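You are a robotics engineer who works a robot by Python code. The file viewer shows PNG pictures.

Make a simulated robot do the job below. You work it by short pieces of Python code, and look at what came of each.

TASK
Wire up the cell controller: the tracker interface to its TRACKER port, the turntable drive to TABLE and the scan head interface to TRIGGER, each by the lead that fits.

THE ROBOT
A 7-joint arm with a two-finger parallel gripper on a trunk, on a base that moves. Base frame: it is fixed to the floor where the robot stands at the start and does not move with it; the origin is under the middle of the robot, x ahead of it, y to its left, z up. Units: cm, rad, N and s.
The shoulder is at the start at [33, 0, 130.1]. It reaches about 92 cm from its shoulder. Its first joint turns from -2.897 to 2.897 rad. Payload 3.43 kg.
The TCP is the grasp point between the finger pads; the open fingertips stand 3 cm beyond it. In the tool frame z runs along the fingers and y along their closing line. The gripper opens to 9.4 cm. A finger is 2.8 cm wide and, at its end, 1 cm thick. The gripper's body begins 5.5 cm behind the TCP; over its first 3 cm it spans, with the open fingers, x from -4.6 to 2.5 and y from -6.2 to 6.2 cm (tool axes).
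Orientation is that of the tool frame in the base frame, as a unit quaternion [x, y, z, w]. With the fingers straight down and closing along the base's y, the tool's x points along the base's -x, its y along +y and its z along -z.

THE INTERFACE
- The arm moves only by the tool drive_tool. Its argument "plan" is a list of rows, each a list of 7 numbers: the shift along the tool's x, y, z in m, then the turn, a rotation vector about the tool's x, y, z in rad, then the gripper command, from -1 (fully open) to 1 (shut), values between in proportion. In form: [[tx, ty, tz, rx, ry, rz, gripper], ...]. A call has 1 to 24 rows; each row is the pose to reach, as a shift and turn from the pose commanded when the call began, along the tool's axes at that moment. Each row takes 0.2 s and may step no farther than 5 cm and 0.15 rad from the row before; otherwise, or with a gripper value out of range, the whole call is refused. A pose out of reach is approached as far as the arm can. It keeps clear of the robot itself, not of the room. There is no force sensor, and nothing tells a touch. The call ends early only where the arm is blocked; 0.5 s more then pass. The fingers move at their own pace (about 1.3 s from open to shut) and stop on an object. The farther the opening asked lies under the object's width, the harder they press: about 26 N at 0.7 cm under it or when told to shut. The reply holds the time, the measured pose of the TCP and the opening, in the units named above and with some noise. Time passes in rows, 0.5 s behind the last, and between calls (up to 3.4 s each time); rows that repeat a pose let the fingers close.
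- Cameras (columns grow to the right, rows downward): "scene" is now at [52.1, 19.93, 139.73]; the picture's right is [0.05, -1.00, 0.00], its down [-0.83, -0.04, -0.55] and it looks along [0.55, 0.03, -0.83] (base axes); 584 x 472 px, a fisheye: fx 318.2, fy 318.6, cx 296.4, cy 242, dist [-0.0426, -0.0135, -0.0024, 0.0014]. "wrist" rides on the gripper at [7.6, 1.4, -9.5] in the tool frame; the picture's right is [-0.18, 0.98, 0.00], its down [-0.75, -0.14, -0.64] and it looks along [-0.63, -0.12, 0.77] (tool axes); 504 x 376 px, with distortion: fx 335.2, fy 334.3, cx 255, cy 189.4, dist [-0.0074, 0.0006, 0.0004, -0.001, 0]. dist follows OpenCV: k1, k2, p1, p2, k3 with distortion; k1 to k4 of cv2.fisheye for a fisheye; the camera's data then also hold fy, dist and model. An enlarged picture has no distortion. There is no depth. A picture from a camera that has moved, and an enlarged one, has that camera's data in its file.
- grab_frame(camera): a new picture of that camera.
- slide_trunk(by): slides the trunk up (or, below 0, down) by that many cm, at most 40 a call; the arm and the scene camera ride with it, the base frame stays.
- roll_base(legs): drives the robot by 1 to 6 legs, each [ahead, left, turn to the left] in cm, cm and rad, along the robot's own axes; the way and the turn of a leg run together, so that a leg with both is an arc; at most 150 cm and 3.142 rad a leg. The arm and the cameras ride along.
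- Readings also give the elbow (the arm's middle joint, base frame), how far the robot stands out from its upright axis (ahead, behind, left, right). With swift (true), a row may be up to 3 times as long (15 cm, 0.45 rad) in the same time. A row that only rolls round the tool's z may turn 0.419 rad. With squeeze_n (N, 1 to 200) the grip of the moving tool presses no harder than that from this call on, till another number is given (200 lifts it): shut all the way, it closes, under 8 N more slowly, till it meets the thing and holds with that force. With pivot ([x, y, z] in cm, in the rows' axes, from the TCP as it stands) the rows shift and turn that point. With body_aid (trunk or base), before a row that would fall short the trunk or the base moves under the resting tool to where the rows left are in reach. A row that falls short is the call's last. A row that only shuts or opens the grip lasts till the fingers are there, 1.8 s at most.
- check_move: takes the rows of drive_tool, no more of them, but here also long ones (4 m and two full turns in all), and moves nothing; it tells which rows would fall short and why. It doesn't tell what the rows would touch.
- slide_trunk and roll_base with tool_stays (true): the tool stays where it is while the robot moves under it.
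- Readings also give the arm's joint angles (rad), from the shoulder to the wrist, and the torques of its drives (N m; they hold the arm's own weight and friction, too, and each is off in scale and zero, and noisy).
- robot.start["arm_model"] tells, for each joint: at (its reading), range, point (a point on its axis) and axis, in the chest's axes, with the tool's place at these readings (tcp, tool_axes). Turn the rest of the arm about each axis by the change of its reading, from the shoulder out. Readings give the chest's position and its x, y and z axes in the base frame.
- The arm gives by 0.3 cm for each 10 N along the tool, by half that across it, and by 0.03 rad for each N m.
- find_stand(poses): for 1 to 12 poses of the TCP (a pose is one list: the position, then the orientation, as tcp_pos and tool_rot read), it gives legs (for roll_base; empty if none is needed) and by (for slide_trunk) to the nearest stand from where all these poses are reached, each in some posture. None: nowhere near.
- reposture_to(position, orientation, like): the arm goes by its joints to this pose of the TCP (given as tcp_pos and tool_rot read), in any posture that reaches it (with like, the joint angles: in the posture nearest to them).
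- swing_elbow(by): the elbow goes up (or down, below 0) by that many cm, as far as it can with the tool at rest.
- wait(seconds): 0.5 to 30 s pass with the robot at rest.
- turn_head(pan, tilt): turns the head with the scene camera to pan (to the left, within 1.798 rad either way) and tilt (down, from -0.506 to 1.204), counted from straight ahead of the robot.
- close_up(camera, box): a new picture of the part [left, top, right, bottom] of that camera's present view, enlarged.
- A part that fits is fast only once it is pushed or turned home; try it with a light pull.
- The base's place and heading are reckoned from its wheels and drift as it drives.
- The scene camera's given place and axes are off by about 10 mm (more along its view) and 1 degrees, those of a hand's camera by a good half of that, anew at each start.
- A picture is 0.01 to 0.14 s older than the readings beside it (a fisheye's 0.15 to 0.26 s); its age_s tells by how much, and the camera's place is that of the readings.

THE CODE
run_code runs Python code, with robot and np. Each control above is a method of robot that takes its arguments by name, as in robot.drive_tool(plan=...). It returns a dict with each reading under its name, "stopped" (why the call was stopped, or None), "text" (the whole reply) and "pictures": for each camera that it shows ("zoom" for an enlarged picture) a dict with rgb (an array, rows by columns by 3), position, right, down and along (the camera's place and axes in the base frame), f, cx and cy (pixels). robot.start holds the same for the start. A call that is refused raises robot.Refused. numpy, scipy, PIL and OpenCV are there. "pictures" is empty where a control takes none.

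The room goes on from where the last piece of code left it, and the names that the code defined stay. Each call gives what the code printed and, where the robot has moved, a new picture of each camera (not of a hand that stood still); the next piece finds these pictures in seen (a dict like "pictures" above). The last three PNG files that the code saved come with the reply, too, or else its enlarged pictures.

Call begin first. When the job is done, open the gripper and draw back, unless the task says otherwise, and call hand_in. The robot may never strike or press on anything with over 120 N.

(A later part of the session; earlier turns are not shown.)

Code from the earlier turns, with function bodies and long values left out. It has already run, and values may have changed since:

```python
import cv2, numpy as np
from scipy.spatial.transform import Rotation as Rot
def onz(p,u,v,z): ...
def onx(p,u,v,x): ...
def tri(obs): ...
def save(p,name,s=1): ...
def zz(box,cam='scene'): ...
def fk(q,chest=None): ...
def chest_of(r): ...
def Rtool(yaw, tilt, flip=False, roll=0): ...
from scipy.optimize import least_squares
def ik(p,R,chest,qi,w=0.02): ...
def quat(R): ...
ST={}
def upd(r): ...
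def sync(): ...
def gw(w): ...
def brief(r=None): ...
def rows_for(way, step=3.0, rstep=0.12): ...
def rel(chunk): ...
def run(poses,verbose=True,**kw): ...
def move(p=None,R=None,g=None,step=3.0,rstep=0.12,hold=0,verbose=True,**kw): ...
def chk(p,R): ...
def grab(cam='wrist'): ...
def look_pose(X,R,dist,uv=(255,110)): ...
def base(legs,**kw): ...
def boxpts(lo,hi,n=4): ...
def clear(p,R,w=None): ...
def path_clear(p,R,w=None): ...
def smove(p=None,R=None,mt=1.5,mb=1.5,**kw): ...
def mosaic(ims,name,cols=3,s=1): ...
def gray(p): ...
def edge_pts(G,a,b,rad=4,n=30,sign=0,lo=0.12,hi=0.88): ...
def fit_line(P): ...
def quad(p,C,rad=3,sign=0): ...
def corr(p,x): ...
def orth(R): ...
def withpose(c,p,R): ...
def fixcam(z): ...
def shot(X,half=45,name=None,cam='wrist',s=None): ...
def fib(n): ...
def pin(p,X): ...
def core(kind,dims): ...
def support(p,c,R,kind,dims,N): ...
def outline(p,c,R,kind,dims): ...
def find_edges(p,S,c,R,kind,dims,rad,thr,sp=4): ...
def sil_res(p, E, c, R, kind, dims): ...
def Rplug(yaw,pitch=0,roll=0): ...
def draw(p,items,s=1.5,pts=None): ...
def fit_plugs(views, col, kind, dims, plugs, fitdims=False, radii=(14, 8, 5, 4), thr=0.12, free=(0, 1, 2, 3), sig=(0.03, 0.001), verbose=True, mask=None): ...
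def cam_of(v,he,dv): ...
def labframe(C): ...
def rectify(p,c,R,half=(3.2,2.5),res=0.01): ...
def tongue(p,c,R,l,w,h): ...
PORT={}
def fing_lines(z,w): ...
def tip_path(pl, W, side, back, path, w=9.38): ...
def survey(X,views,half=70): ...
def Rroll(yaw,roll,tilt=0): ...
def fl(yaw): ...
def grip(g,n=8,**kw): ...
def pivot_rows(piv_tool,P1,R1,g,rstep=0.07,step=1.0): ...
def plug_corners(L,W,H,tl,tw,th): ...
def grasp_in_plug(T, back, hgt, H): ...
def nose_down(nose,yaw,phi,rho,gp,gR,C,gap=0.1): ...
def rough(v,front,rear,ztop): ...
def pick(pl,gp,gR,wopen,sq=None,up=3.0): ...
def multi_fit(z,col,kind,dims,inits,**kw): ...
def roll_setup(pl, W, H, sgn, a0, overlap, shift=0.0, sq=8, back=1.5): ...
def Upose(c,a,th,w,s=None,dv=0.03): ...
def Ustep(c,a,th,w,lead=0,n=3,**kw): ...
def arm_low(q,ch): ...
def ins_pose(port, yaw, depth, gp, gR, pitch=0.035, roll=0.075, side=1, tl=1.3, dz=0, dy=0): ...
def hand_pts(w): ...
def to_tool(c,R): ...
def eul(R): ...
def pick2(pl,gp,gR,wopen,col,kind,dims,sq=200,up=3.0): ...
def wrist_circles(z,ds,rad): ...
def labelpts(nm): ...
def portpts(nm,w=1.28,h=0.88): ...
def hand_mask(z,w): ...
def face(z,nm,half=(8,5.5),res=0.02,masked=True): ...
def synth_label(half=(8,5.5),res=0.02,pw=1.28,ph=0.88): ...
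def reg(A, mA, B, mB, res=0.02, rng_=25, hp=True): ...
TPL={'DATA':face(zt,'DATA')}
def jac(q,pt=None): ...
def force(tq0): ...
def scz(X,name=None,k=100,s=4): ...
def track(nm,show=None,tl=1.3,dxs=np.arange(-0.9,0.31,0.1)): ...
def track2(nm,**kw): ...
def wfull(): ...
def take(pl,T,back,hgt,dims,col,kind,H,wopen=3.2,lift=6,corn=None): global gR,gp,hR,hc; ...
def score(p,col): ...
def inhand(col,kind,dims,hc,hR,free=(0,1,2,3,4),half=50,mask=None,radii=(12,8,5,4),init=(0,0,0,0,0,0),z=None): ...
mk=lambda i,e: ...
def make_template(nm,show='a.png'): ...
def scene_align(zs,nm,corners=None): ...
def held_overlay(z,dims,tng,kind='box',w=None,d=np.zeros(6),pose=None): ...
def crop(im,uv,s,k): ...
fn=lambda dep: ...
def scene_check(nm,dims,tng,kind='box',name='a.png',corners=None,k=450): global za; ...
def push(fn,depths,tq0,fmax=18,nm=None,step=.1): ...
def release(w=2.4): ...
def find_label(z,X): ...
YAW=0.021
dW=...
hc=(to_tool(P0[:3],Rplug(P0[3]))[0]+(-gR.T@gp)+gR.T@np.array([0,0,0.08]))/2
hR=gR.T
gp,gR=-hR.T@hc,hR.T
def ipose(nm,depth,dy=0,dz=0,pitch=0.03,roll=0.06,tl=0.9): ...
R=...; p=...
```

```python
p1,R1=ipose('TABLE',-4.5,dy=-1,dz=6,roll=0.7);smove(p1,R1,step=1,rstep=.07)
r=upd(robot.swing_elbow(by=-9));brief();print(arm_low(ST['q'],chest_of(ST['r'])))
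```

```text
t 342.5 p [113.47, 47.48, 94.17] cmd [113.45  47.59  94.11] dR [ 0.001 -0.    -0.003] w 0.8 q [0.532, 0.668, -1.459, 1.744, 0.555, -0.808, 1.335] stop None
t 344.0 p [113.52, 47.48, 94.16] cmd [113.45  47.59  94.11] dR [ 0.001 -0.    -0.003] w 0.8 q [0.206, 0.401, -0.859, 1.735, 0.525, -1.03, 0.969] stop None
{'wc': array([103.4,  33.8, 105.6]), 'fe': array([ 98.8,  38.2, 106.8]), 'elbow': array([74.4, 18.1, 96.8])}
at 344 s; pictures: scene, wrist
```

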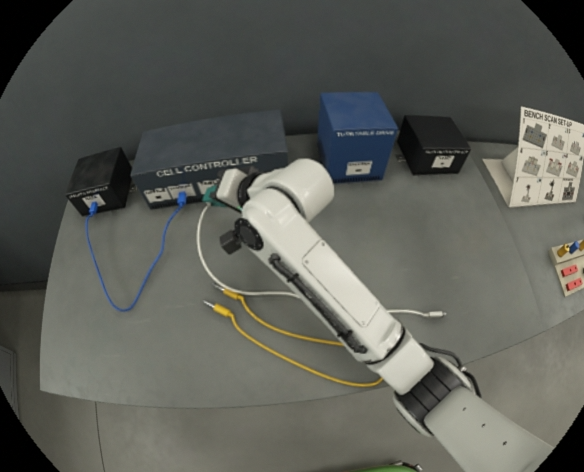

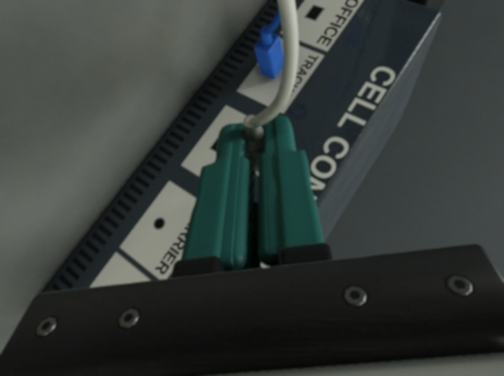

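```python
p,R=ipose('TABLE',-3.5,dy=-2,dz=5);smove(p,R,step=1.0,rstep=.07);print(arm_low(ST['q'],chest_of(ST['r'])))
a=arm_low(ST['q'],chest_of(ST['r']))
if a['fe'][2]-a['wc'][2]>5:
    p,R=ipose('TABLE',-2.5,dy=-4.5,dz=2.0);smove(p,R,step=1.0,mt=1);print(ST['tq'],arm_low(ST['q'],chest_of(ST['r'])))
    p,R=ipose('TABLE',-2.5,dy=-4.5,dz=0.3);smove(p,R,step=.4,mt=0.2,hold=2);print(ST['tq'],clear(p,R))
    make_template('TABLE')
```

```text
t 346.5 p [114.49, 45.88, 91.52] cmd [114.44  45.99  91.55] dR [ 0.003  0.003 -0.001] w 0.8 q [0.305, 0.318, -0.731, 1.539, 1.412, -0.668, 0.417] stop None
{'wc': array([104.2,  28.2,  92.8]), 'fe': array([102.1,  29.8,  98.7]), 'elbow': array([71.8, 16.9, 95.7])}
t 347.8 p [115.53, 43.3, 88.58] cmd [115.49  43.52  88.55] dR [-0.     0.002  0.001] w 0.8 q [0.319, 0.344, -0.689, 1.417, 1.56, -0.717, 0.243] stop None
[ 0.21 14.08  2.16  9.3   0.39  0.33  0.11] {'wc': array([105.2,  25.6,  89.9]), 'fe': array([104. ,  26.8,  96.2]), 'elbow': array([72.6, 16.3, 96.1])}
t 349.3 p [115.55, 43.49, 86.94] cmd [115.49  43.52  86.85] dR [-0.     0.002  0.001] w 0.8 q [0.297, 0.354, -0.67, 1.349, 1.623, -0.716, 0.162] stop None
[ 0.33 14.98  2.    9.18  0.49  0.23  0.05] {'fing': (2.99, 3.55), 'body': (0.69, 5.52), 'wrist': (1.58, 8.52), 'cam': (5.05, 16.42)}
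label shift [0.019 0.12 ] 0.919
at 349 s; pictures: scene, wrist, a.png
```

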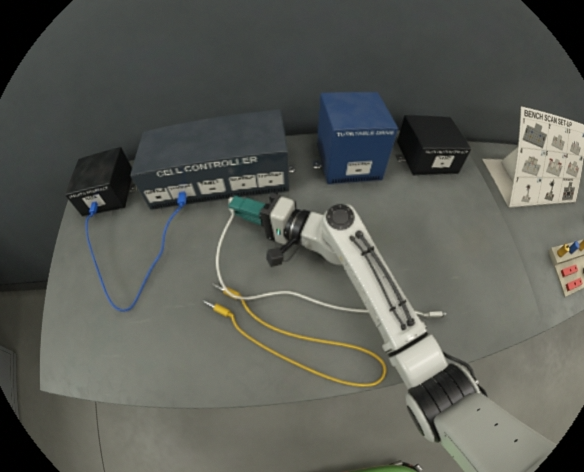

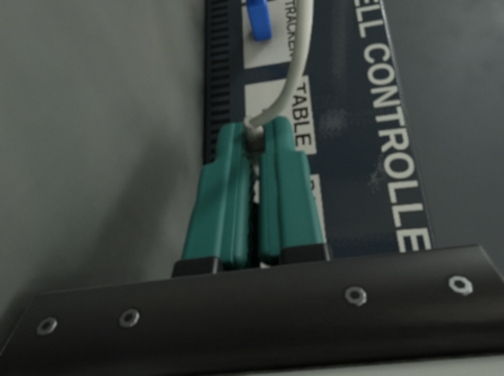

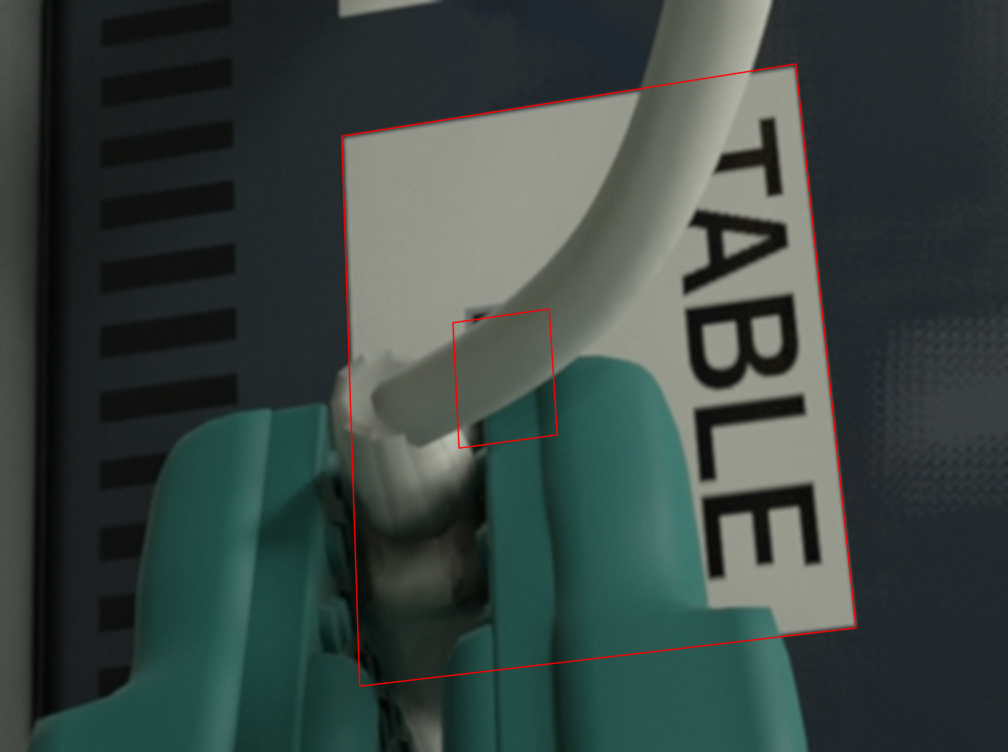

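```python
def track(nm,show=None,tl=0.9,dxs=np.arange(-0.9,0.31,0.1)):
    z=shot(PORT[nm]+[0,0,1.5],130);f,l=fl(YAW);rs=[]
    for dx in dxs:
        zq=dict(z);zq['position']=z['position']+dx*f;zq['cp']=z['cp']+dx*f
        A,mA=face(zq,nm);d,cq=reg(A,mA,*TPL[nm]);rs.append((cq,dx,*d))
    rs=np.array(rs);i=int(np.clip(rs[:,0].argmax(),1,len(rs)-2));a,b,c_=rs[i-1:i+2,0];t=np.clip(0.5*(a-c_)/(a-2*b+c_-1e-9),-1,1)
    dx=rs[i,1]+t*(dxs[1]-dxs[0]);d=np.array([np.interp(dx,rs[:,1],rs[:,k]) for k in (2,3)])
    tip=ST['cp']+ST['cR']@(hc+hR@[ST.get('tl',tl),0,0])+dx*f-d[0]*l-[0,0,d[1]]-PORT[nm]
    print('   tip depth %.2f left %.2f up %.2f | dx %.2f shift'%(tip@f,tip@l,tip[2],dx),d,'corr',rs[i,0])
    return d,z
p,R=ipose('TABLE',-0.9,dz=0.0);smove(p+[0,0,.3],R,step=.8,mt=0.2,mb=.5,verbose=False);move(p,R,step=.15,hold=2);print(ST['tq'])
d,z=track('TABLE',dxs=np.arange(-.4,.41,.1))
scene_check('TABLE',dW,(0.9,0.45,1.2))
```

```text
t 351.8 p [116.93, 48.03, 86.75] cmd [117.    48.07  86.67] dR [0.003 0.001 0.001] w 0.8 q [0.154, 0.438, -0.646, 1.223, 1.705, -0.618, 0.106] stop None
[-0.13 16.74  2.53  8.6   0.45  0.22  0.08]
   tip depth -0.86 left -0.02 up 0.00 | dx 0.04 shift [ 0.024 -0.003] corr 0.701
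[-0.02 -0.03 -0.02  0.04  0.02 -0.01  0.02 -0.  ]
at 352 s; pictures: scene, wrist, a.png
```

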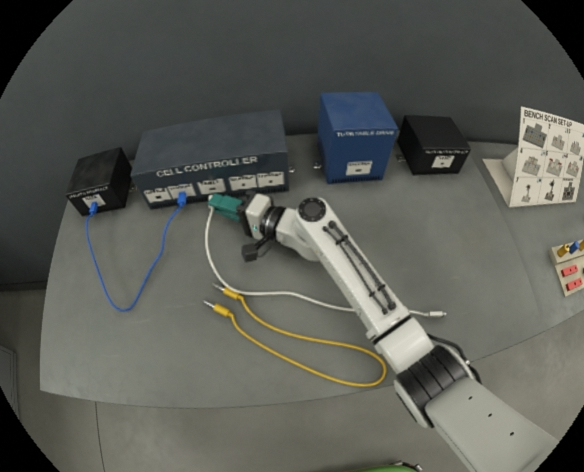

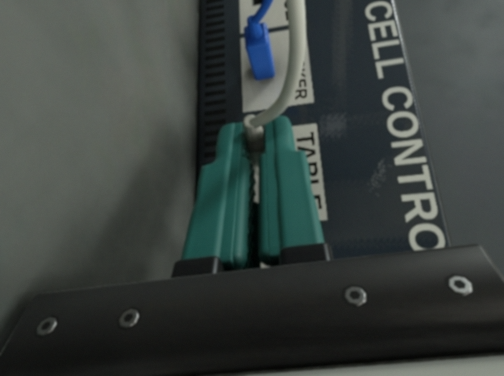

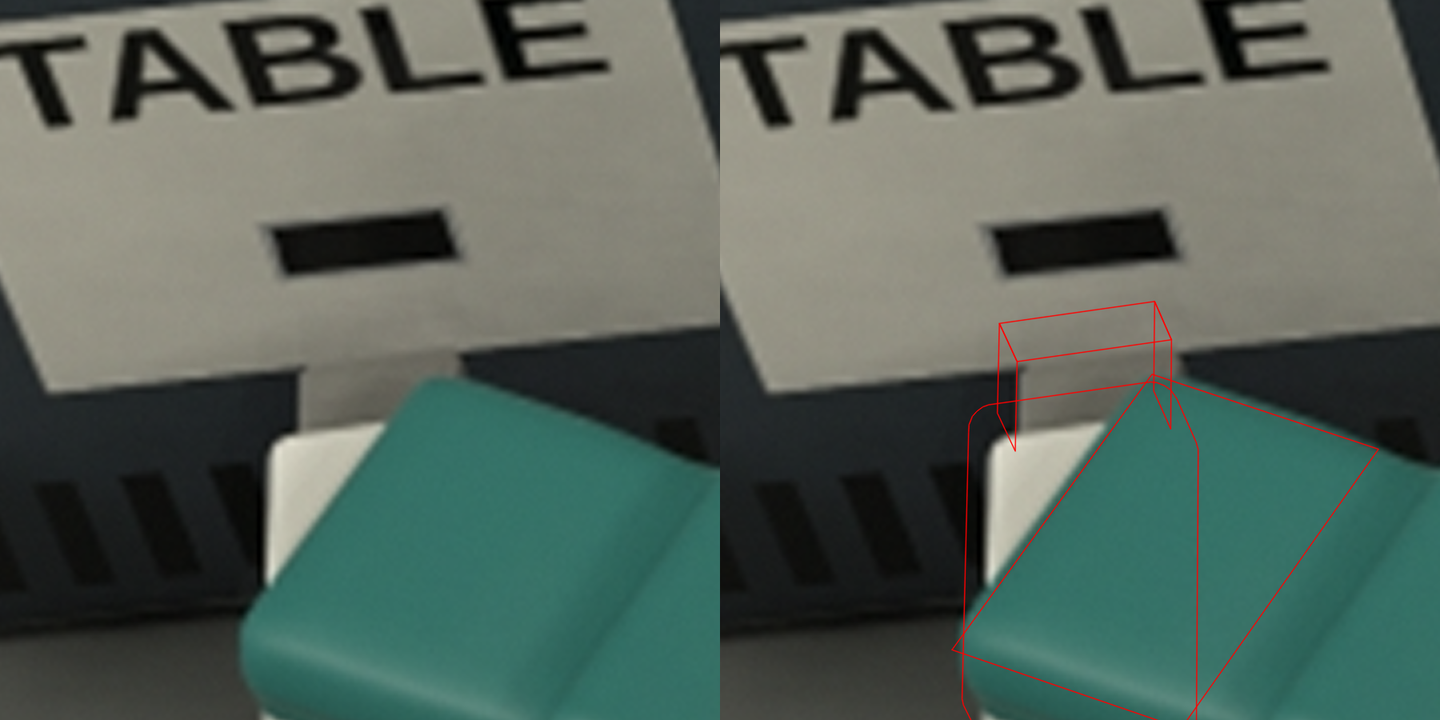

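```python
hc=hc+hR@[-0.25,0,0.08]; gp,gR=-hR.T@hc,hR.T;ST['tl']=0.9
off=np.array([0.07,0.01])
fn=lambda dep:ipose('TABLE',dep,dy=off[0],dz=off[1])
p,R=fn(-0.15);move(p,R,step=.2,hold=2);print(ST['tq']);tq0=ST['tq'].copy()
track('TABLE',dxs=np.arange(-.4,.41,.1))
scene_check('TABLE',dW,(0.9,0.45,1.2))
z=shot(PORT['TABLE'],40);save(draw(z,[pin(z,portpts('TABLE',1.3,.55))[0]],1.5),'b.png')
```

```text
t 353.5 p [117.98, 48.16, 86.7] cmd [117.99  48.24  86.67] dR [0.003 0.001 0.001] w 0.8 q [0.126, 0.473, -0.623, 1.166, 1.747, -0.623, 0.07] stop None
[ 0.13 17.03  2.43  8.83  0.48  0.17  0.06]
   tip depth -0.10 left 0.02 up -0.01 | dx 0.05 shift [0.045 0.021] corr 0.714
[ 0.07  0.28 -0.11 -0.25  0.11  0.26 -0.07 -0.29]
at 354 s; pictures: scene, wrist, a.png, b.png
```

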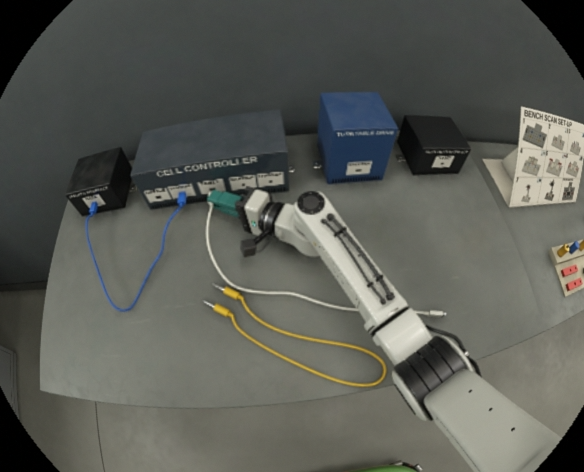

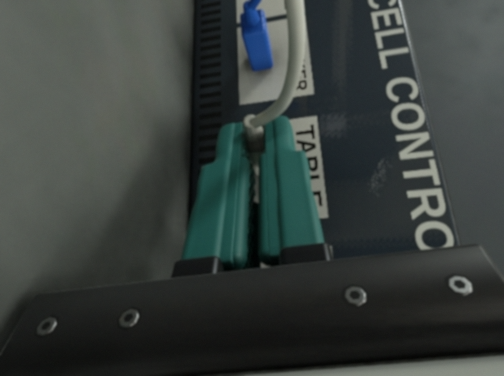

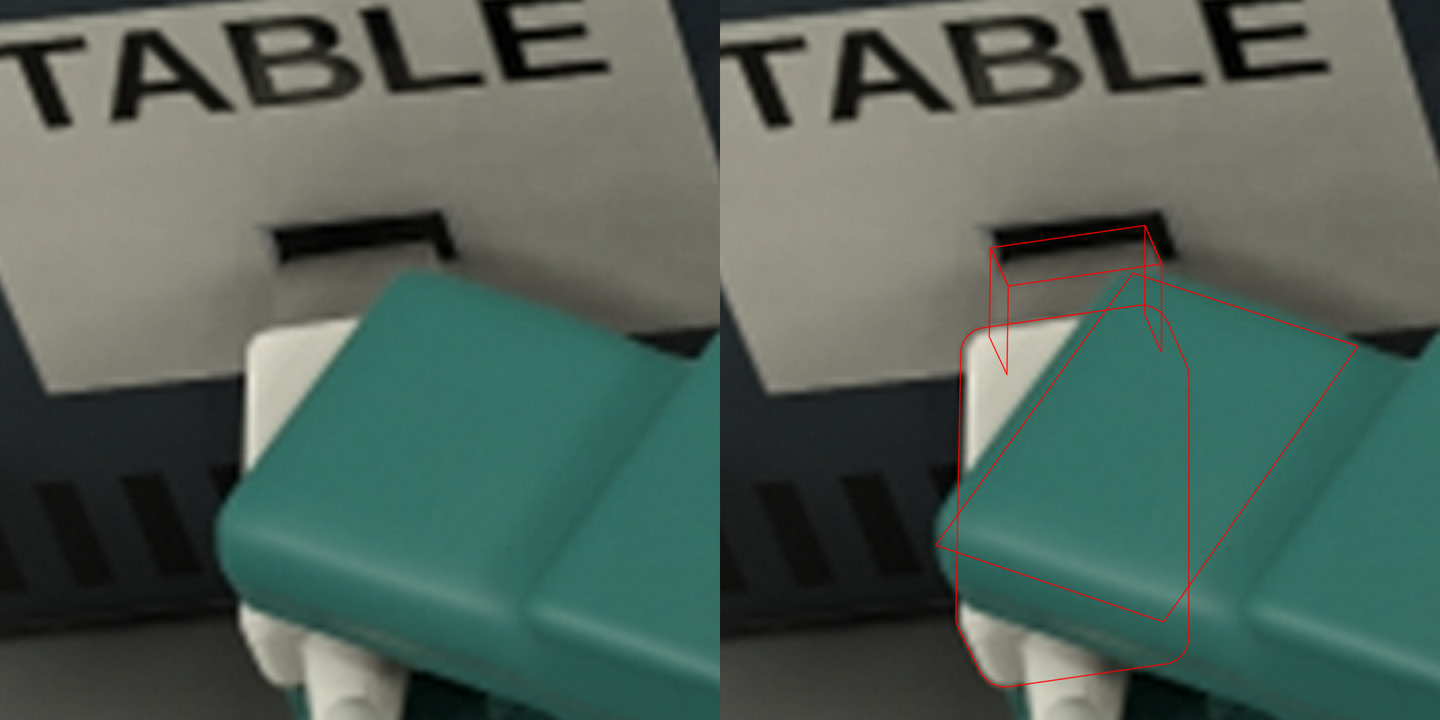

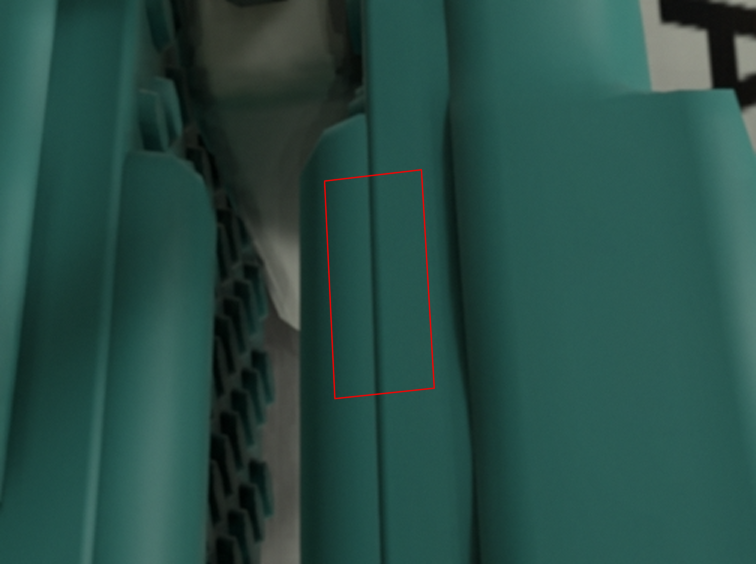

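```python
off=np.array([0.05,0.03])
push(fn,[0.1,0.3,0.5,0.75],tq0,nm='TABLE',fmax=13)
scz(PORT['TABLE']-[0.5,0,0],'a.png');
```

```text
0.1 F [ 1.9  1.1 -1.3] lag [-0.11 -0.07 -0.04] dR [ 0.002 -0.002  0.002] w 0.8
   tip depth 0.04 left 0.03 up 0.03 | dx -0.06 shift [0.018 0.005] corr 0.699
0.3 F [ 3.9  0.6 -2.4] lag [-0.14 -0.08  0.18] dR [0.005 0.    0.004] w 0.8
   tip depth 0.14 left 0.02 up 0.03 | dx -0.16 shift [0.025 0.003] corr 0.697
0.5 F [ 7.3  1.  -2.6] lag [-0.13  0.02  0.19] dR [0.007 0.001 0.009] w 0.8
   tip depth 0.21 left -0.00 up 0.03 | dx -0.29 shift [0.055 0.002] corr 0.692
0.75 F [11.3  2.7 -2.9] lag [-0.44 -0.09  0.07] dR [0.007 0.001 0.009] w 0.8
   tip depth 0.33 left -0.01 up 0.03 | dx -0.42 shift [0.064 0.005] corr 0.691
at 357 s; pictures: scene, wrist, a.png
```

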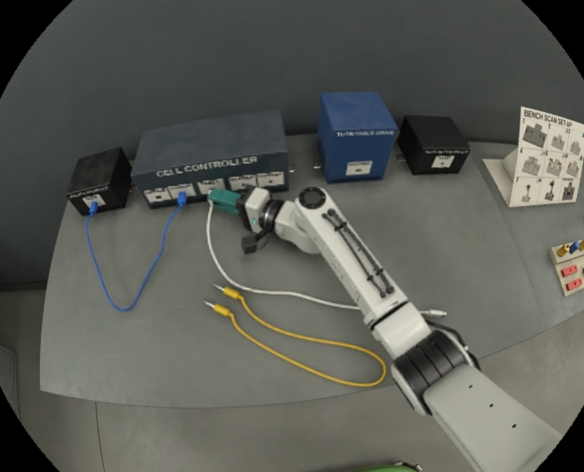

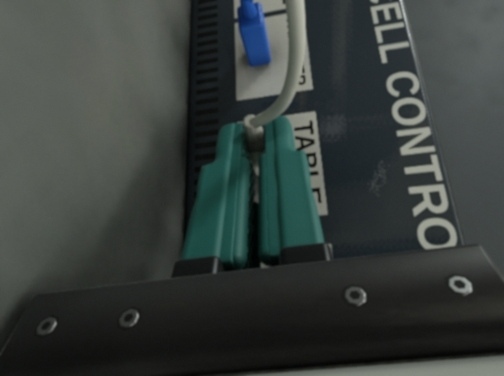

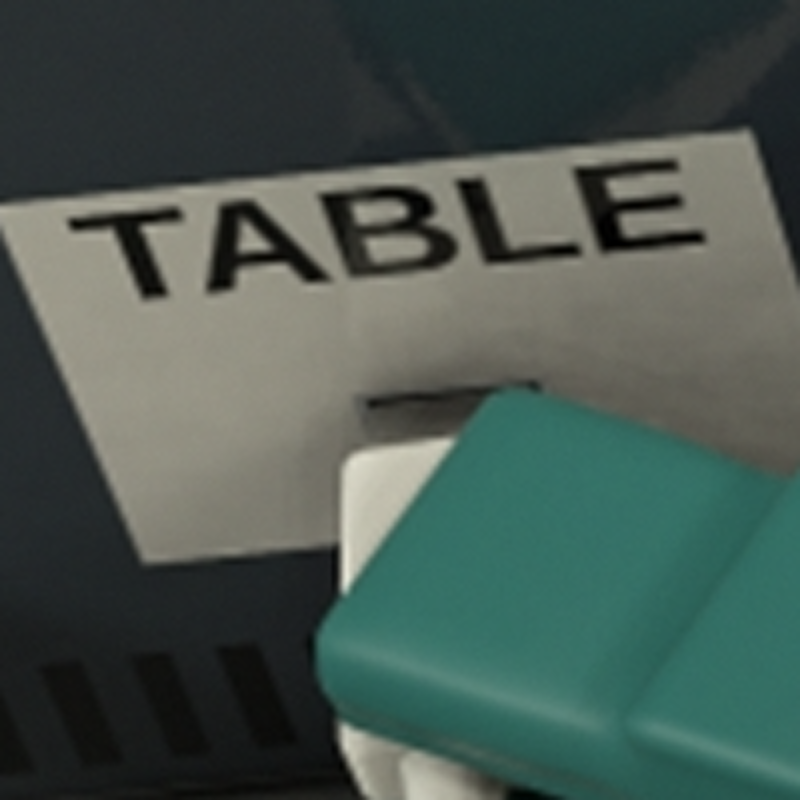

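```python
off=np.array([0.02,0.08])
push(fn,[0.95,1.15,1.35,1.55,1.7],tq0,nm='TABLE',fmax=22)
scz(PORT['TABLE']-[0.5,0,0],'a.png');
```

```text
0.95 F [13.6  2.  -1.6] lag [-0.53 -0.05 -0.07] dR [0.006 0.002 0.014] w 0.8
   tip depth 0.39 left -0.02 up 0.02 | dx -0.56 shift [0.037 0.058] corr 0.67
1.15 F [13.1  1.8 -1.9] lag [-0.26 -0.18  0.07] dR [0.006 0.    0.013] w 0.8
   tip depth 0.67 left -0.01 up 0.02 | dx -0.48 shift [0.032 0.064] corr 0.695
1.35 F [13.2  2.8 -1.8] lag [-0.46 -0.13 -0.05] dR [0.006 0.    0.013] w 0.8
   tip depth 0.83 left -0.01 up 0.01 | dx -0.52 shift [0.032 0.068] corr 0.694
1.55 F [19.7  4.6 -3.3] lag [-0.64 -0.15 -0.06] dR [0.008 0.003 0.016] w 0.8
   tip depth 0.80 left -0.03 up 0.00 | dx -0.75 shift [0.052 0.076] corr 0.662
1.7 F [22.2  4.8 -4. ] lag [-0.78 -0.16 -0.07] dR [0.007 0.002 0.017] w 0.8
   tip depth 0.80 left -0.02 up 0.00 | dx -0.90 shift [0.045 0.078] corr 0.66
at 361 s; pictures: scene, wrist, a.png
```

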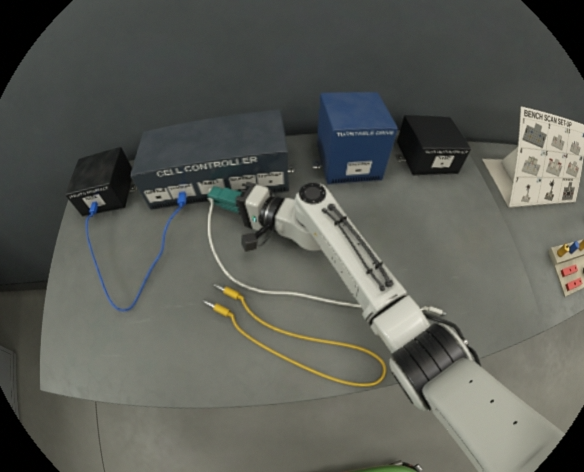

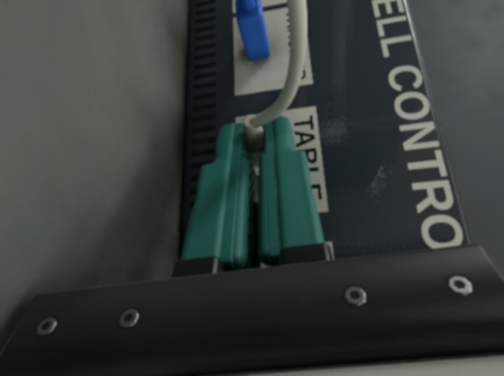

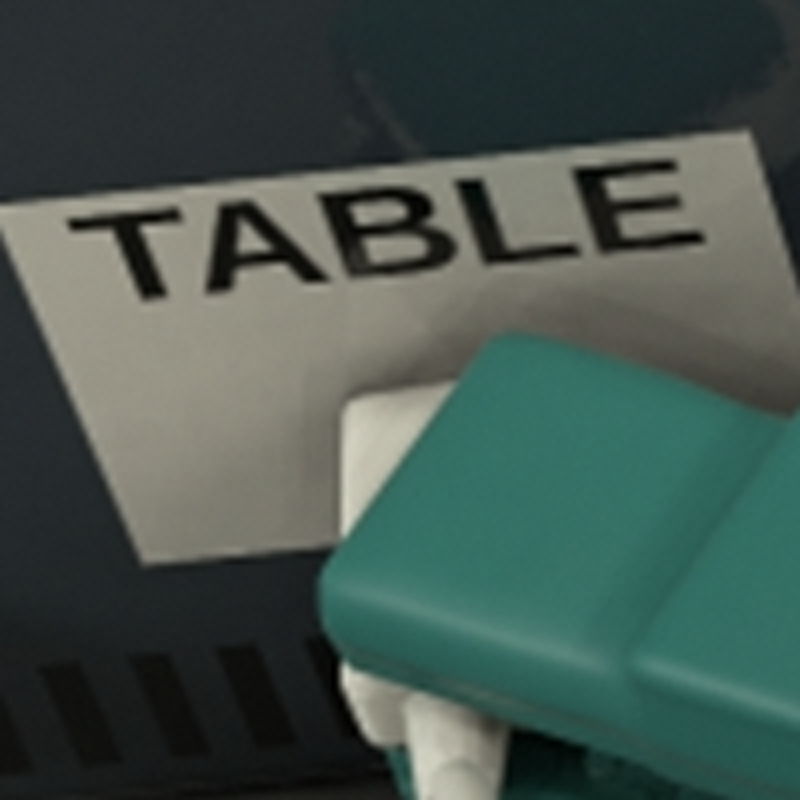

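```python
ims=[]
push(fn,[0.9],tq0,fmax=30,step=.2,nm='TABLE');ims.append(scz(PORT['TABLE']-[0.5,0,0],k=60))
push(fn,[0.7],tq0,fmax=30,nm='TABLE');ims.append(scz(PORT['TABLE']-[0.5,0,0],k=60))
push(fn,[1.55,0.95],tq0,fmax=30,step=.2)
release(2.0)
ims.append(scz(PORT['TABLE']-[0.5,0,0],k=60));mosaic(ims,'a.png',3)
z=shot(PORT['TABLE']-[1.5,0,0],60,'b.png')
```

```text
0.9 F [ 0.1 -3.   1.6] lag [-0.02 -0.09 -0.05] dR [0.004 0.005 0.003] w 0.8
   tip depth 0.89 left 0.02 up 0.01 | dx -0.01 shift [0.002 0.074] corr 0.709
0.7 F [-3.9 -2.7  2.7] lag [ 0.16 -0.08 -0.03] dR [ 0.003  0.003 -0.001] w 0.8
   tip depth 0.90 left 0.03 up 0.01 | dx 0.20 shift [-0.008  0.069] corr 0.716
1.55 F [20.9  5.  -2.5] lag [-0.63 -0.15 -0.06] dR [ 0.002 -0.     0.017] w 0.8
0.95 F [4.4 0.4 0.6] lag [-0.06 -0.1  -0.05] dR [0.006 0.002 0.005] w 0.8
t 366.7 p [119.08, 48.18, 86.82] cmd [119.09  48.21  86.74] dR [ 0.005  0.004 -0.003] w 1.99 q [0.117, 0.511, -0.63, 1.119, 1.791, -0.616, 0.044] stop None
t 369.1 p [117.33, 44.14, 87.03] cmd [117.18  44.17  87.04] dR [ 0.004  0.002 -0.003] w 1.99 q [0.255, 0.412, -0.663, 1.283, 1.67, -0.689, 0.141] stop None
at 369 s; pictures: scene, wrist, a.png, b.png
```

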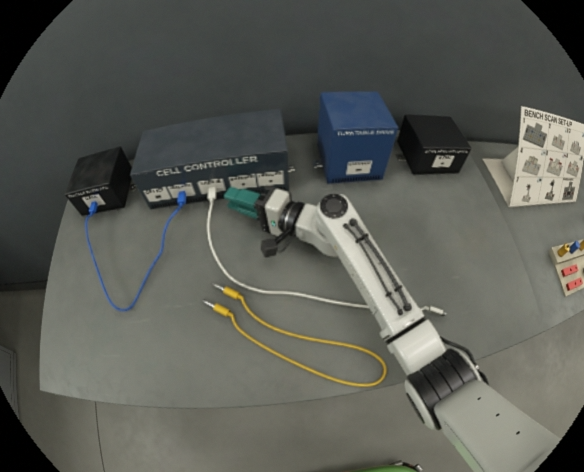

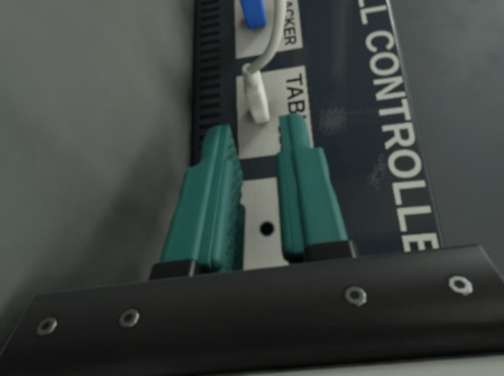

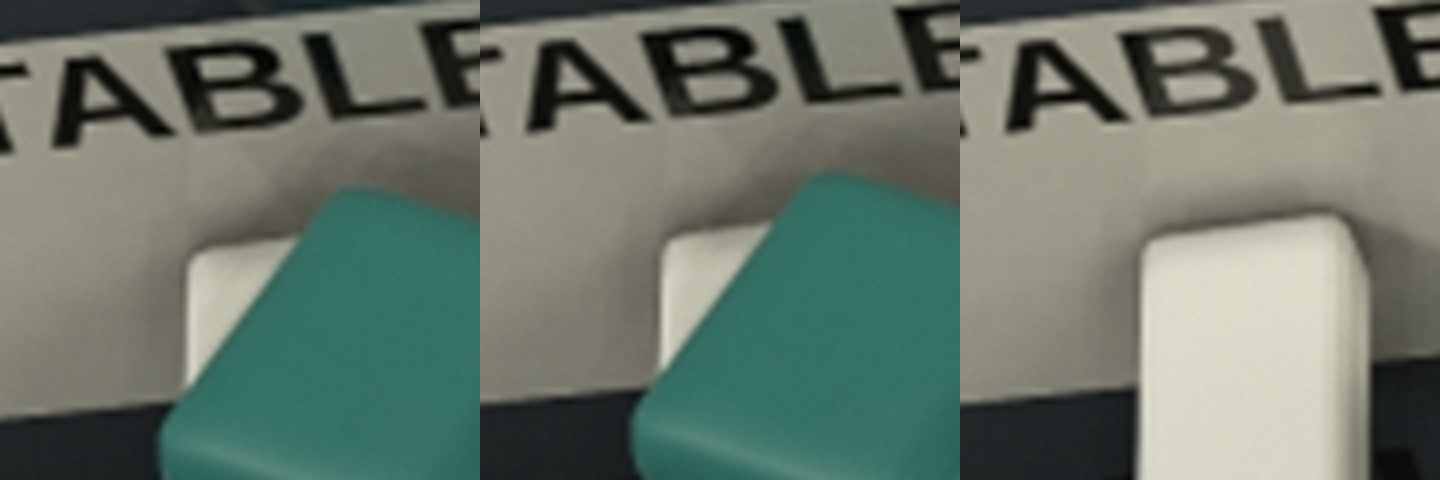

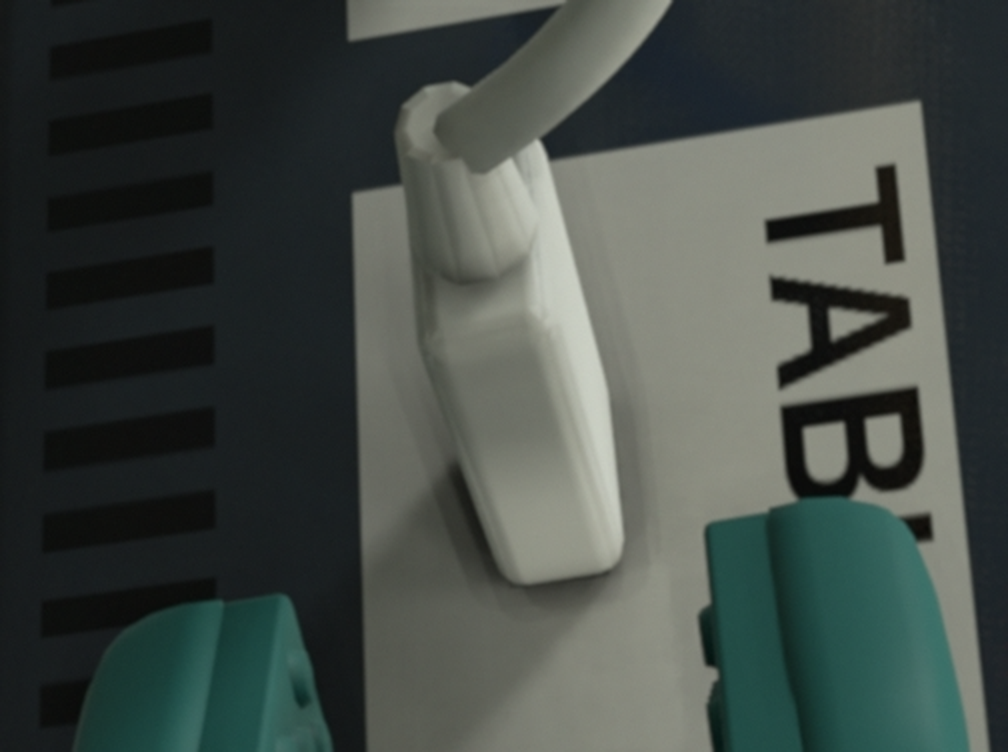

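```python
Sc=grab('scene');XW=onz(Sc,438,312,82.8);print(XW)
move(ST['cp']+[-2,0,9],step=1.5,verbose=False)
smove([104,30,98],Rtool(0.0,0.2),g=-1,rstep=0.1)
smove([92,10,96],Rtool(-0.3,0.0),rstep=0.1)
W=wfull()
```

```text
[89.064  7.839 82.8  ]
t 374.5 p [104.07, 29.91, 97.99] cmd [104.  30.  98.] dR [-0.004 -0.    -0.002] w 9.36 q [0.62, 0.719, -1.347, 2.096, 0.637, -2.011, 1.058] stop None
t 376.6 p [91.92, 9.92, 95.96] cmd [92. 10. 96.] dR [ 0.002 -0.    -0.001] w 9.36 q [1.384, 1.141, -1.85, 2.4, 1.08, -1.709, 1.325] stop None
at 377 s; pictures: scene, wrist
```

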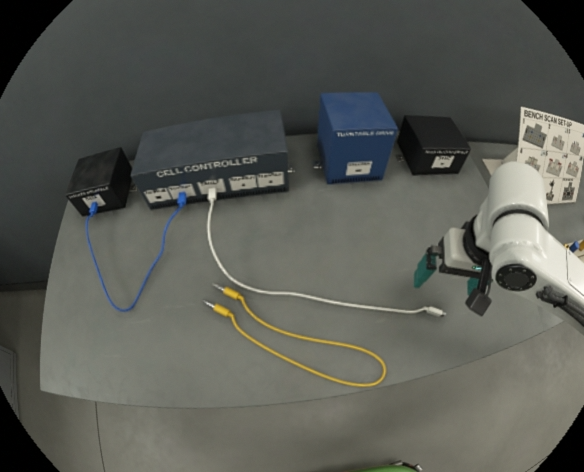

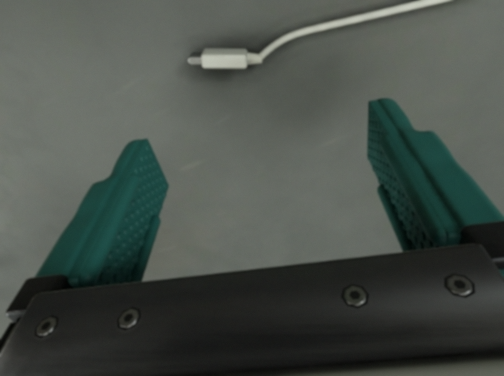

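```python
TZ=81.82
a,ya=rough(W,(202,63),(246,64),TZ+1.55);print(a,ya)
XW=a-1.3*fl(ya)[0]-[0,0,.8]
vs=survey(XW,[(-0.3,0,19,(255,130)),(-1.3,0,19,(255,130))],60);brief()
P,_,cs,ims=fit_plugs(vs,'white','box',dW,[[a[0],a[1],TZ+.8,ya,0,0]],radii=(20,14,8,5,4),thr=.3);mosaic(ims,'a.png',2)
gp,gR=grasp_in_plug(0.55,3.0,0.22,1.6)
Rp=Rplug(P[0,3]);pp=P[0,:3]+Rp@gp;print(clear(pp,Rp@gR,3),ik(pp,Rp@gR,chest_of(ST['r']),ST['q']));chk(pp,Rp@gR)
```

```text
[89.731  6.947 83.37 ] -2.084877520367506
t 380.0 p [90.36, 9.77, 89.69] cmd [90.27  9.86 89.52] dR [-0.     0.003 -0.003] w 9.36 q [1.496, 0.953, -1.986, 2.334, 0.86, -1.735, 2.194] stop None
plugs [[89.626  6.939 82.613 -2.075  0.     0.   ]] dims [3.    0.919 1.599 0.205] med 0.34 n 281 view shifts [[-0.03, -0.04, -0.02], [0.05, 0.0, -0.01]]
{'fing': (0.21, 25.82), 'body': (6.88, 22.6), 'wrist': (11.22, 17.93), 'cam': (5.66, 20.22)} (array([ 1.177,  0.909, -2.02 ,  2.002,  0.737, -1.987,  2.982]), np.float64(4.157238686924893))
would fall short: row 1 (row 1: joint 6, 7 at its end (1 is at the shoulder); short by 0.6 cm and 0.175 rad; another posture of the arm reaches the last pose; with body_aid the robot looks for a place from which the rows are in reach)
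at 380 s; pictures: scene, wrist, a.png
```

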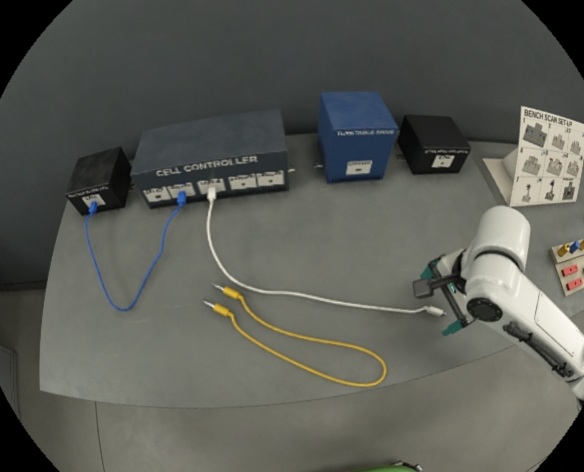

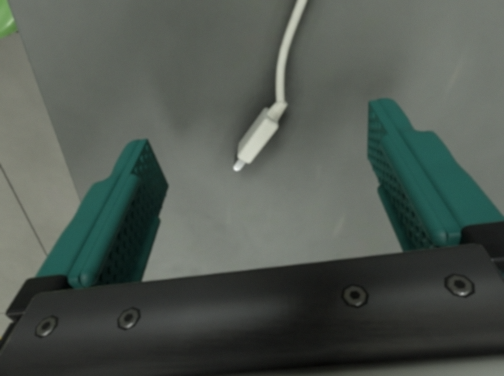

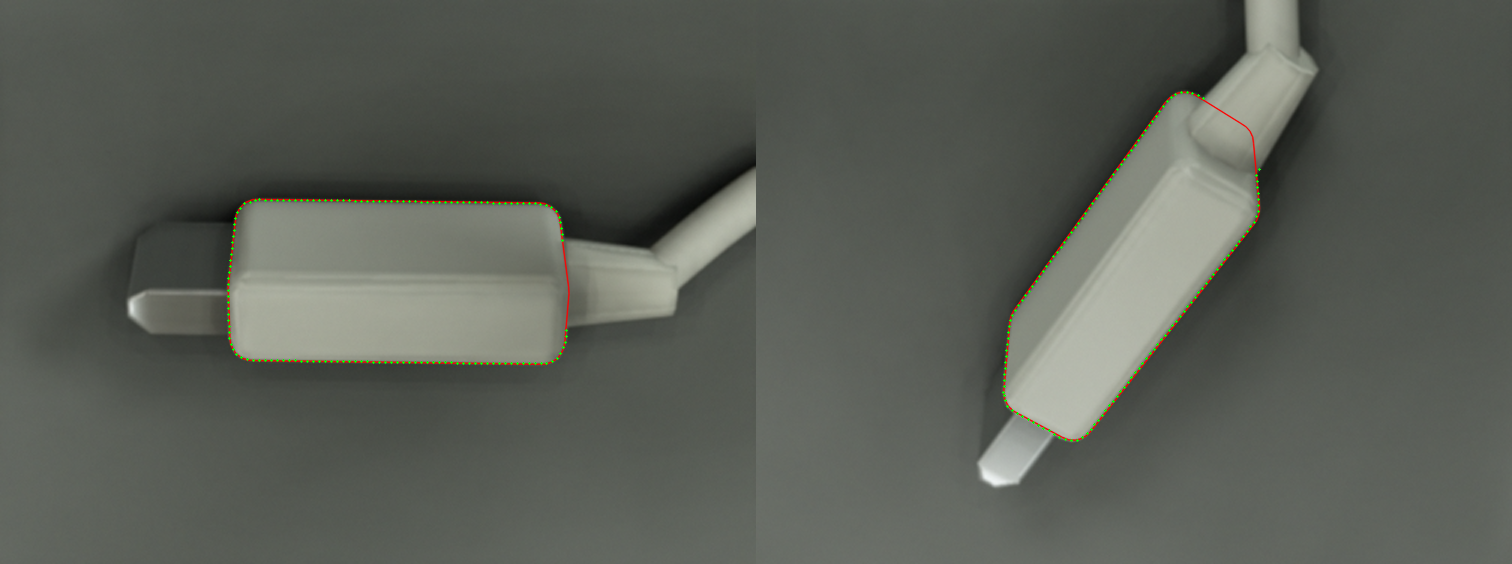

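```python
pl=P[0].copy();f,l=fl(pl[3]);ty=pl[3]+np.pi;R=Rtool(ty,0)
pg=np.array([pl[0],pl[1],TZ+0.3+3])-1.4*f
smove(pg+[0,0,4],R,g=gw(2.8),hold=2,rstep=.13);move(pg,R,step=.8,hold=1)
grip(1,6,squeeze_n=15)
move(pg+[0,0,1.5],R,step=.7)
R2=Rtool(ty+1.55,0);p2=np.array([101,13,pg[2]+0.05])
chk(p2,R2)
move(p2+[0,0,1.5],R2,step=0.8,rstep=.08);move(p2,R2,step=.5,hold=1)
grip(gw(3.0),6);move(p2+[0,0,5],R2,step=1.2)
```

```text
t 384.3 p [90.39, 7.95, 89.12] cmd [90.3   8.16 89.12] dR [-0.001  0.002  0.001] w 2.83 q [1.293, 1.459, -2.232, 2.323, 1.005, -1.194, 0.093] stop None
t 385.7 p [90.29, 8.08, 85.17] cmd [90.3   8.16 85.12] dR [-0.001  0.002 -0.001] w 2.83 q [1.281, 1.382, -2.297, 2.241, 0.929, -1.168, 0.084] stop None
t 388.7 p [90.27, 8.04, 85.17] cmd [90.3   8.16 85.12] dR [-0.001  0.002 -0.001] w 0.82 q [1.281, 1.382, -2.297, 2.241, 0.929, -1.168, 0.082] stop None
t 389.6 p [90.32, 8.19, 86.53] cmd [90.3   8.16 86.62] dR [-0.001  0.002 -0.001] w 0.82 q [1.286, 1.407, -2.272, 2.272, 0.955, -1.18, 0.087] stop None
every row is in reach
t 394.0 p [100.83, 12.88, 86.66] cmd [101.    13.    86.67] dR [-0.001  0.002  0.003] w 0.82 q [0.874, 1.552, -2.281, 1.991, 1.215, -0.944, -1.398] stop None
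t 395.1 p [100.98, 12.91, 85.2] cmd [101.    13.    85.17] dR [ 0.001  0.002 -0.001] w 0.82 q [0.885, 1.504, -2.276, 1.965, 1.187, -0.962, -1.41] stop None
t 397.0 p [100.96, 12.91, 85.15] cmd [101.    13.    85.17] dR [ 0.001  0.002 -0.001] w 3.01 q [0.885, 1.504, -2.276, 1.965, 1.185, -0.962, -1.41] stop None
t 398.5 p [101.06, 12.86, 90.19] cmd [101.    13.    90.17] dR [ 0.001  0.002 -0.001] w 3.01 q [0.915, 1.595, -2.204, 2.058, 1.265, -1.007, -1.412] stop None
at 398 s; pictures: scene, wrist
```

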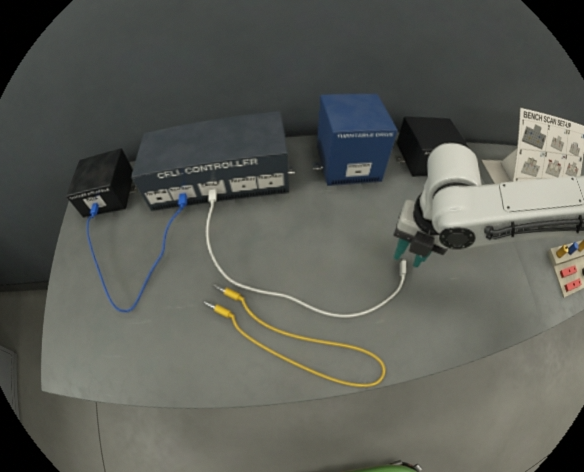

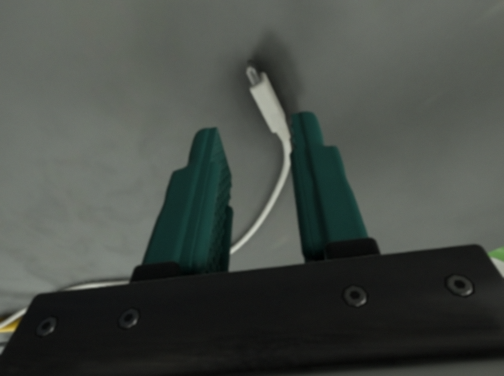

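```python
W=wfull();a,ya=rough(W,(258,86),(277,127),TZ+1.55);print(a,ya)
XW=a-1.3*fl(ya)[0]-[0,0,.8]
smove(ST['cp']+[0,0,2],Rtool(1.4,0),g=-1,rstep=.14,verbose=False)
vs=survey(XW,[(ya+1.2,0,19,(255,130)),(ya,0.1,19,(255,130)),(ya-0.9,0,19,(255,130))],60);brief()
P,_,cs,ims=fit_plugs(vs,'white','box',dW,[[a[0],a[1],TZ+.8,ya,0,0]],radii=(25,14,8,5,4),thr=.3);mosaic(ims,'b.png',3,.7)
gp,gR=grasp_in_plug(0.55,3.0,0.22,1.6)
Rp=Rplug(P[0,3]);pp=P[0,:3]+Rp@gp;print(clear(pp,Rp@gR,3),ik(pp,Rp@gR,chest_of(ST['r']),ST['q']));chk(pp,Rp@gR)
```

```text
[102.062  12.143  83.37 ] -0.29394047283998553
t 406.2 p [100.56, 14.12, 89.48] cmd [100.52  14.28  89.52] dR [0.004 0.007 0.   ] w 9.4 q [1.119, 0.972, -1.785, 2.035, 0.951, -1.665, 2.128] stop None
plugs [[102.162  12.154  82.664  -0.267   0.      0.   ]] dims [3.    0.919 1.599 0.205] med 0.26 n 415 view shifts [[-0.04, 0.03, -0.0], [-0.03, -0.02, -0.02], [-0.01, -0.03, -0.01]]
{'fing': (0.26, 19.57), 'body': (6.94, 21.6), 'wrist': (11.27, 24.35), 'cam': (5.71, 32.1)} (array([ 1.195,  1.176, -2.381,  2.136,  0.164, -1.235,  1.729]), np.float64(2.7237455433734505e-05))
every row is in reach
at 406 s; pictures: scene, wrist, b.png
```

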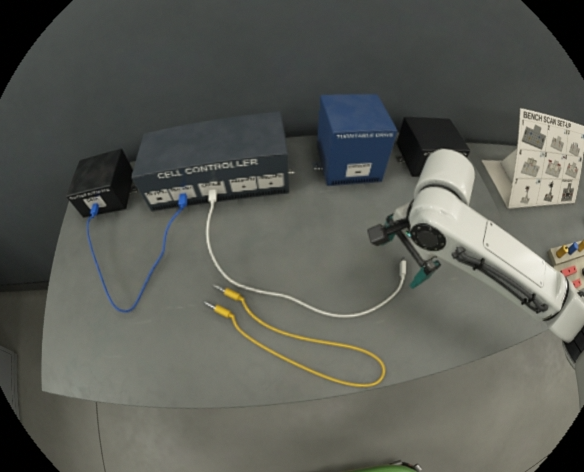

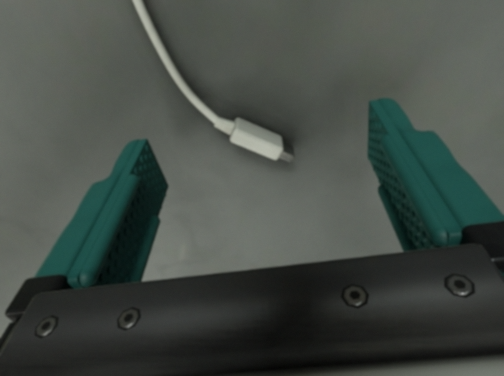

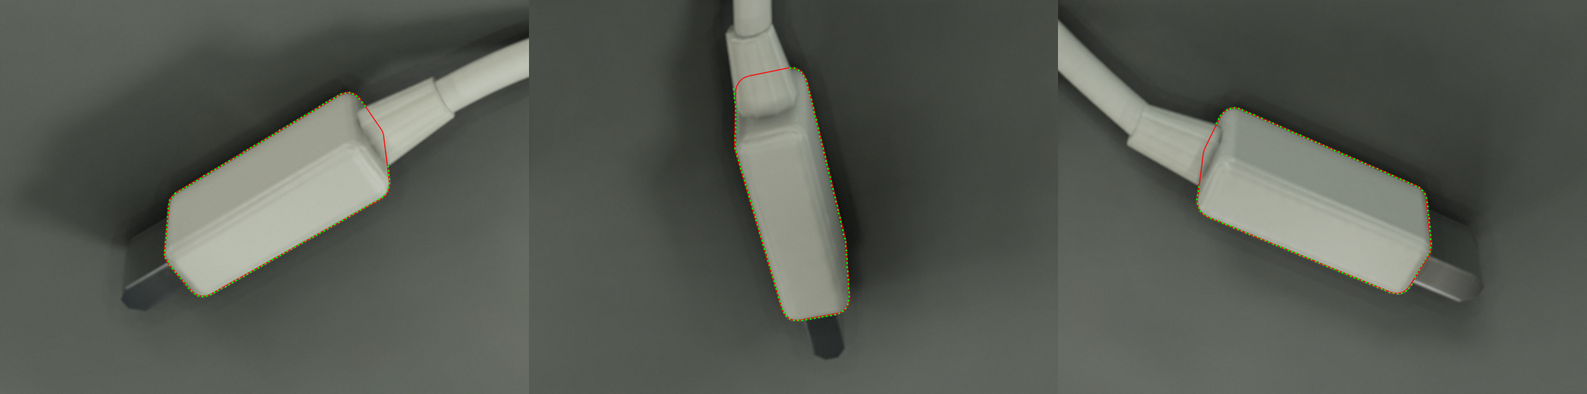

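```python
TZ=81.86
pl=P[0].copy()
z0,P0,im0=pick2(pl,gp,gR,2.9,'white','box',dW)
h1=to_tool(P0[:3],Rplug(P0[3]))[0];print(h1,-gR.T@gp)
hR=gR.T;dd=hR.T@(h1-(-gR.T@gp));print('offset in plug frame',dd)
hc=-gR.T@gp+hR@np.array([0,0,dd[2]+0.33*dd[0]])
grip(1,8,squeeze_n=200);print(ST['tq'])
move(ST['cp']+[0,0,7],step=1)
z1=shot(ST['cp']+ST['cR']@(hc-1.3*hR[:,0]),50);z1h=dict(z1);z1h['cp']=-hR.T@hc;z1h['cR']=hR.T;fixcam(z1h)
mosaic([im0,draw(z1h,[outline(z1h,np.zeros(3),np.eye(3),'box',dW)])],'a.png',2)
gp,gR=-hR.T@hc,hR.T
ST['held']=plug_corners(3.0+1.0,1.0,1.7,1.0,0.55,1.3)@hR.T+hc
TZ=81.93
p1,R1=ipose('ENCODER',-5,dy=-1,dz=6,roll=0.8);smove(p1,R1,step=1,rstep=.07);print(arm_low(ST['q'],chest_of(ST['r'])))
p,R=ipose('ENCODER',1.6);print(ik(p,R,chest_of(ST['r']),ST['q']));chk(p,R)
```

```text
t 411.1 p [98.87, 12.9, 85.34] cmd [98.91 13.04 85.37] dR [-0.002  0.001  0.002] w 2.88 q [1.23, 1.133, -2.361, 2.129, 0.159, -1.248, 1.667] stop None
[ 0.06 12.58  6.74  5.09 -1.29 -0.05  0.08]
plugs [[102.272  12.125  82.626  -0.27    0.      0.   ]] dims [3.    0.919 1.599 0.205] med 0.3 n 157 view shifts [[0.0, 0.0, 0.0]]
[-1.538  0.001  4.166] [-1.461  0.     4.074]
offset in plug frame [ 0.114  0.001 -0.038]
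t 413.5 p [98.89, 12.9, 85.3] cmd [98.91 13.04 85.37] dR [-0.002  0.001  0.002] w 0.79 q [1.229, 1.133, -2.361, 2.128, 0.159, -1.246, 1.667] stop None
[ 0.02 12.86  6.8   5.06 -1.3  -0.05  0.03]
t 415.3 p [98.91, 12.94, 92.37] cmd [98.91 13.04 92.37] dR [-0.002  0.001  0.002] w 0.79 q [1.232, 1.237, -2.26, 2.309, 0.284, -1.36, 1.655] stop None
t 419.2 p [114.73, 14.79, 94.51] cmd [114.77  14.81  94.47] dR [-0.001 -0.003  0.004] w 0.79 q [1.019, 1.491, -2.114, 1.778, 1.682, -0.176, 0.74] stop None
{'wc': array([104.7,   2.2, 107.4]), 'fe': array([100.9,   7.1, 109.2]), 'elbow': array([ 78.9, -11.1, 125.9])}
(array([ 0.368,  0.832, -0.025,  0.403,  1.579, -1.404, -0.335]), np.float64(0.12669523976293395))
every row is in reach
at 419 s; pictures: scene, wrist, a.png
```

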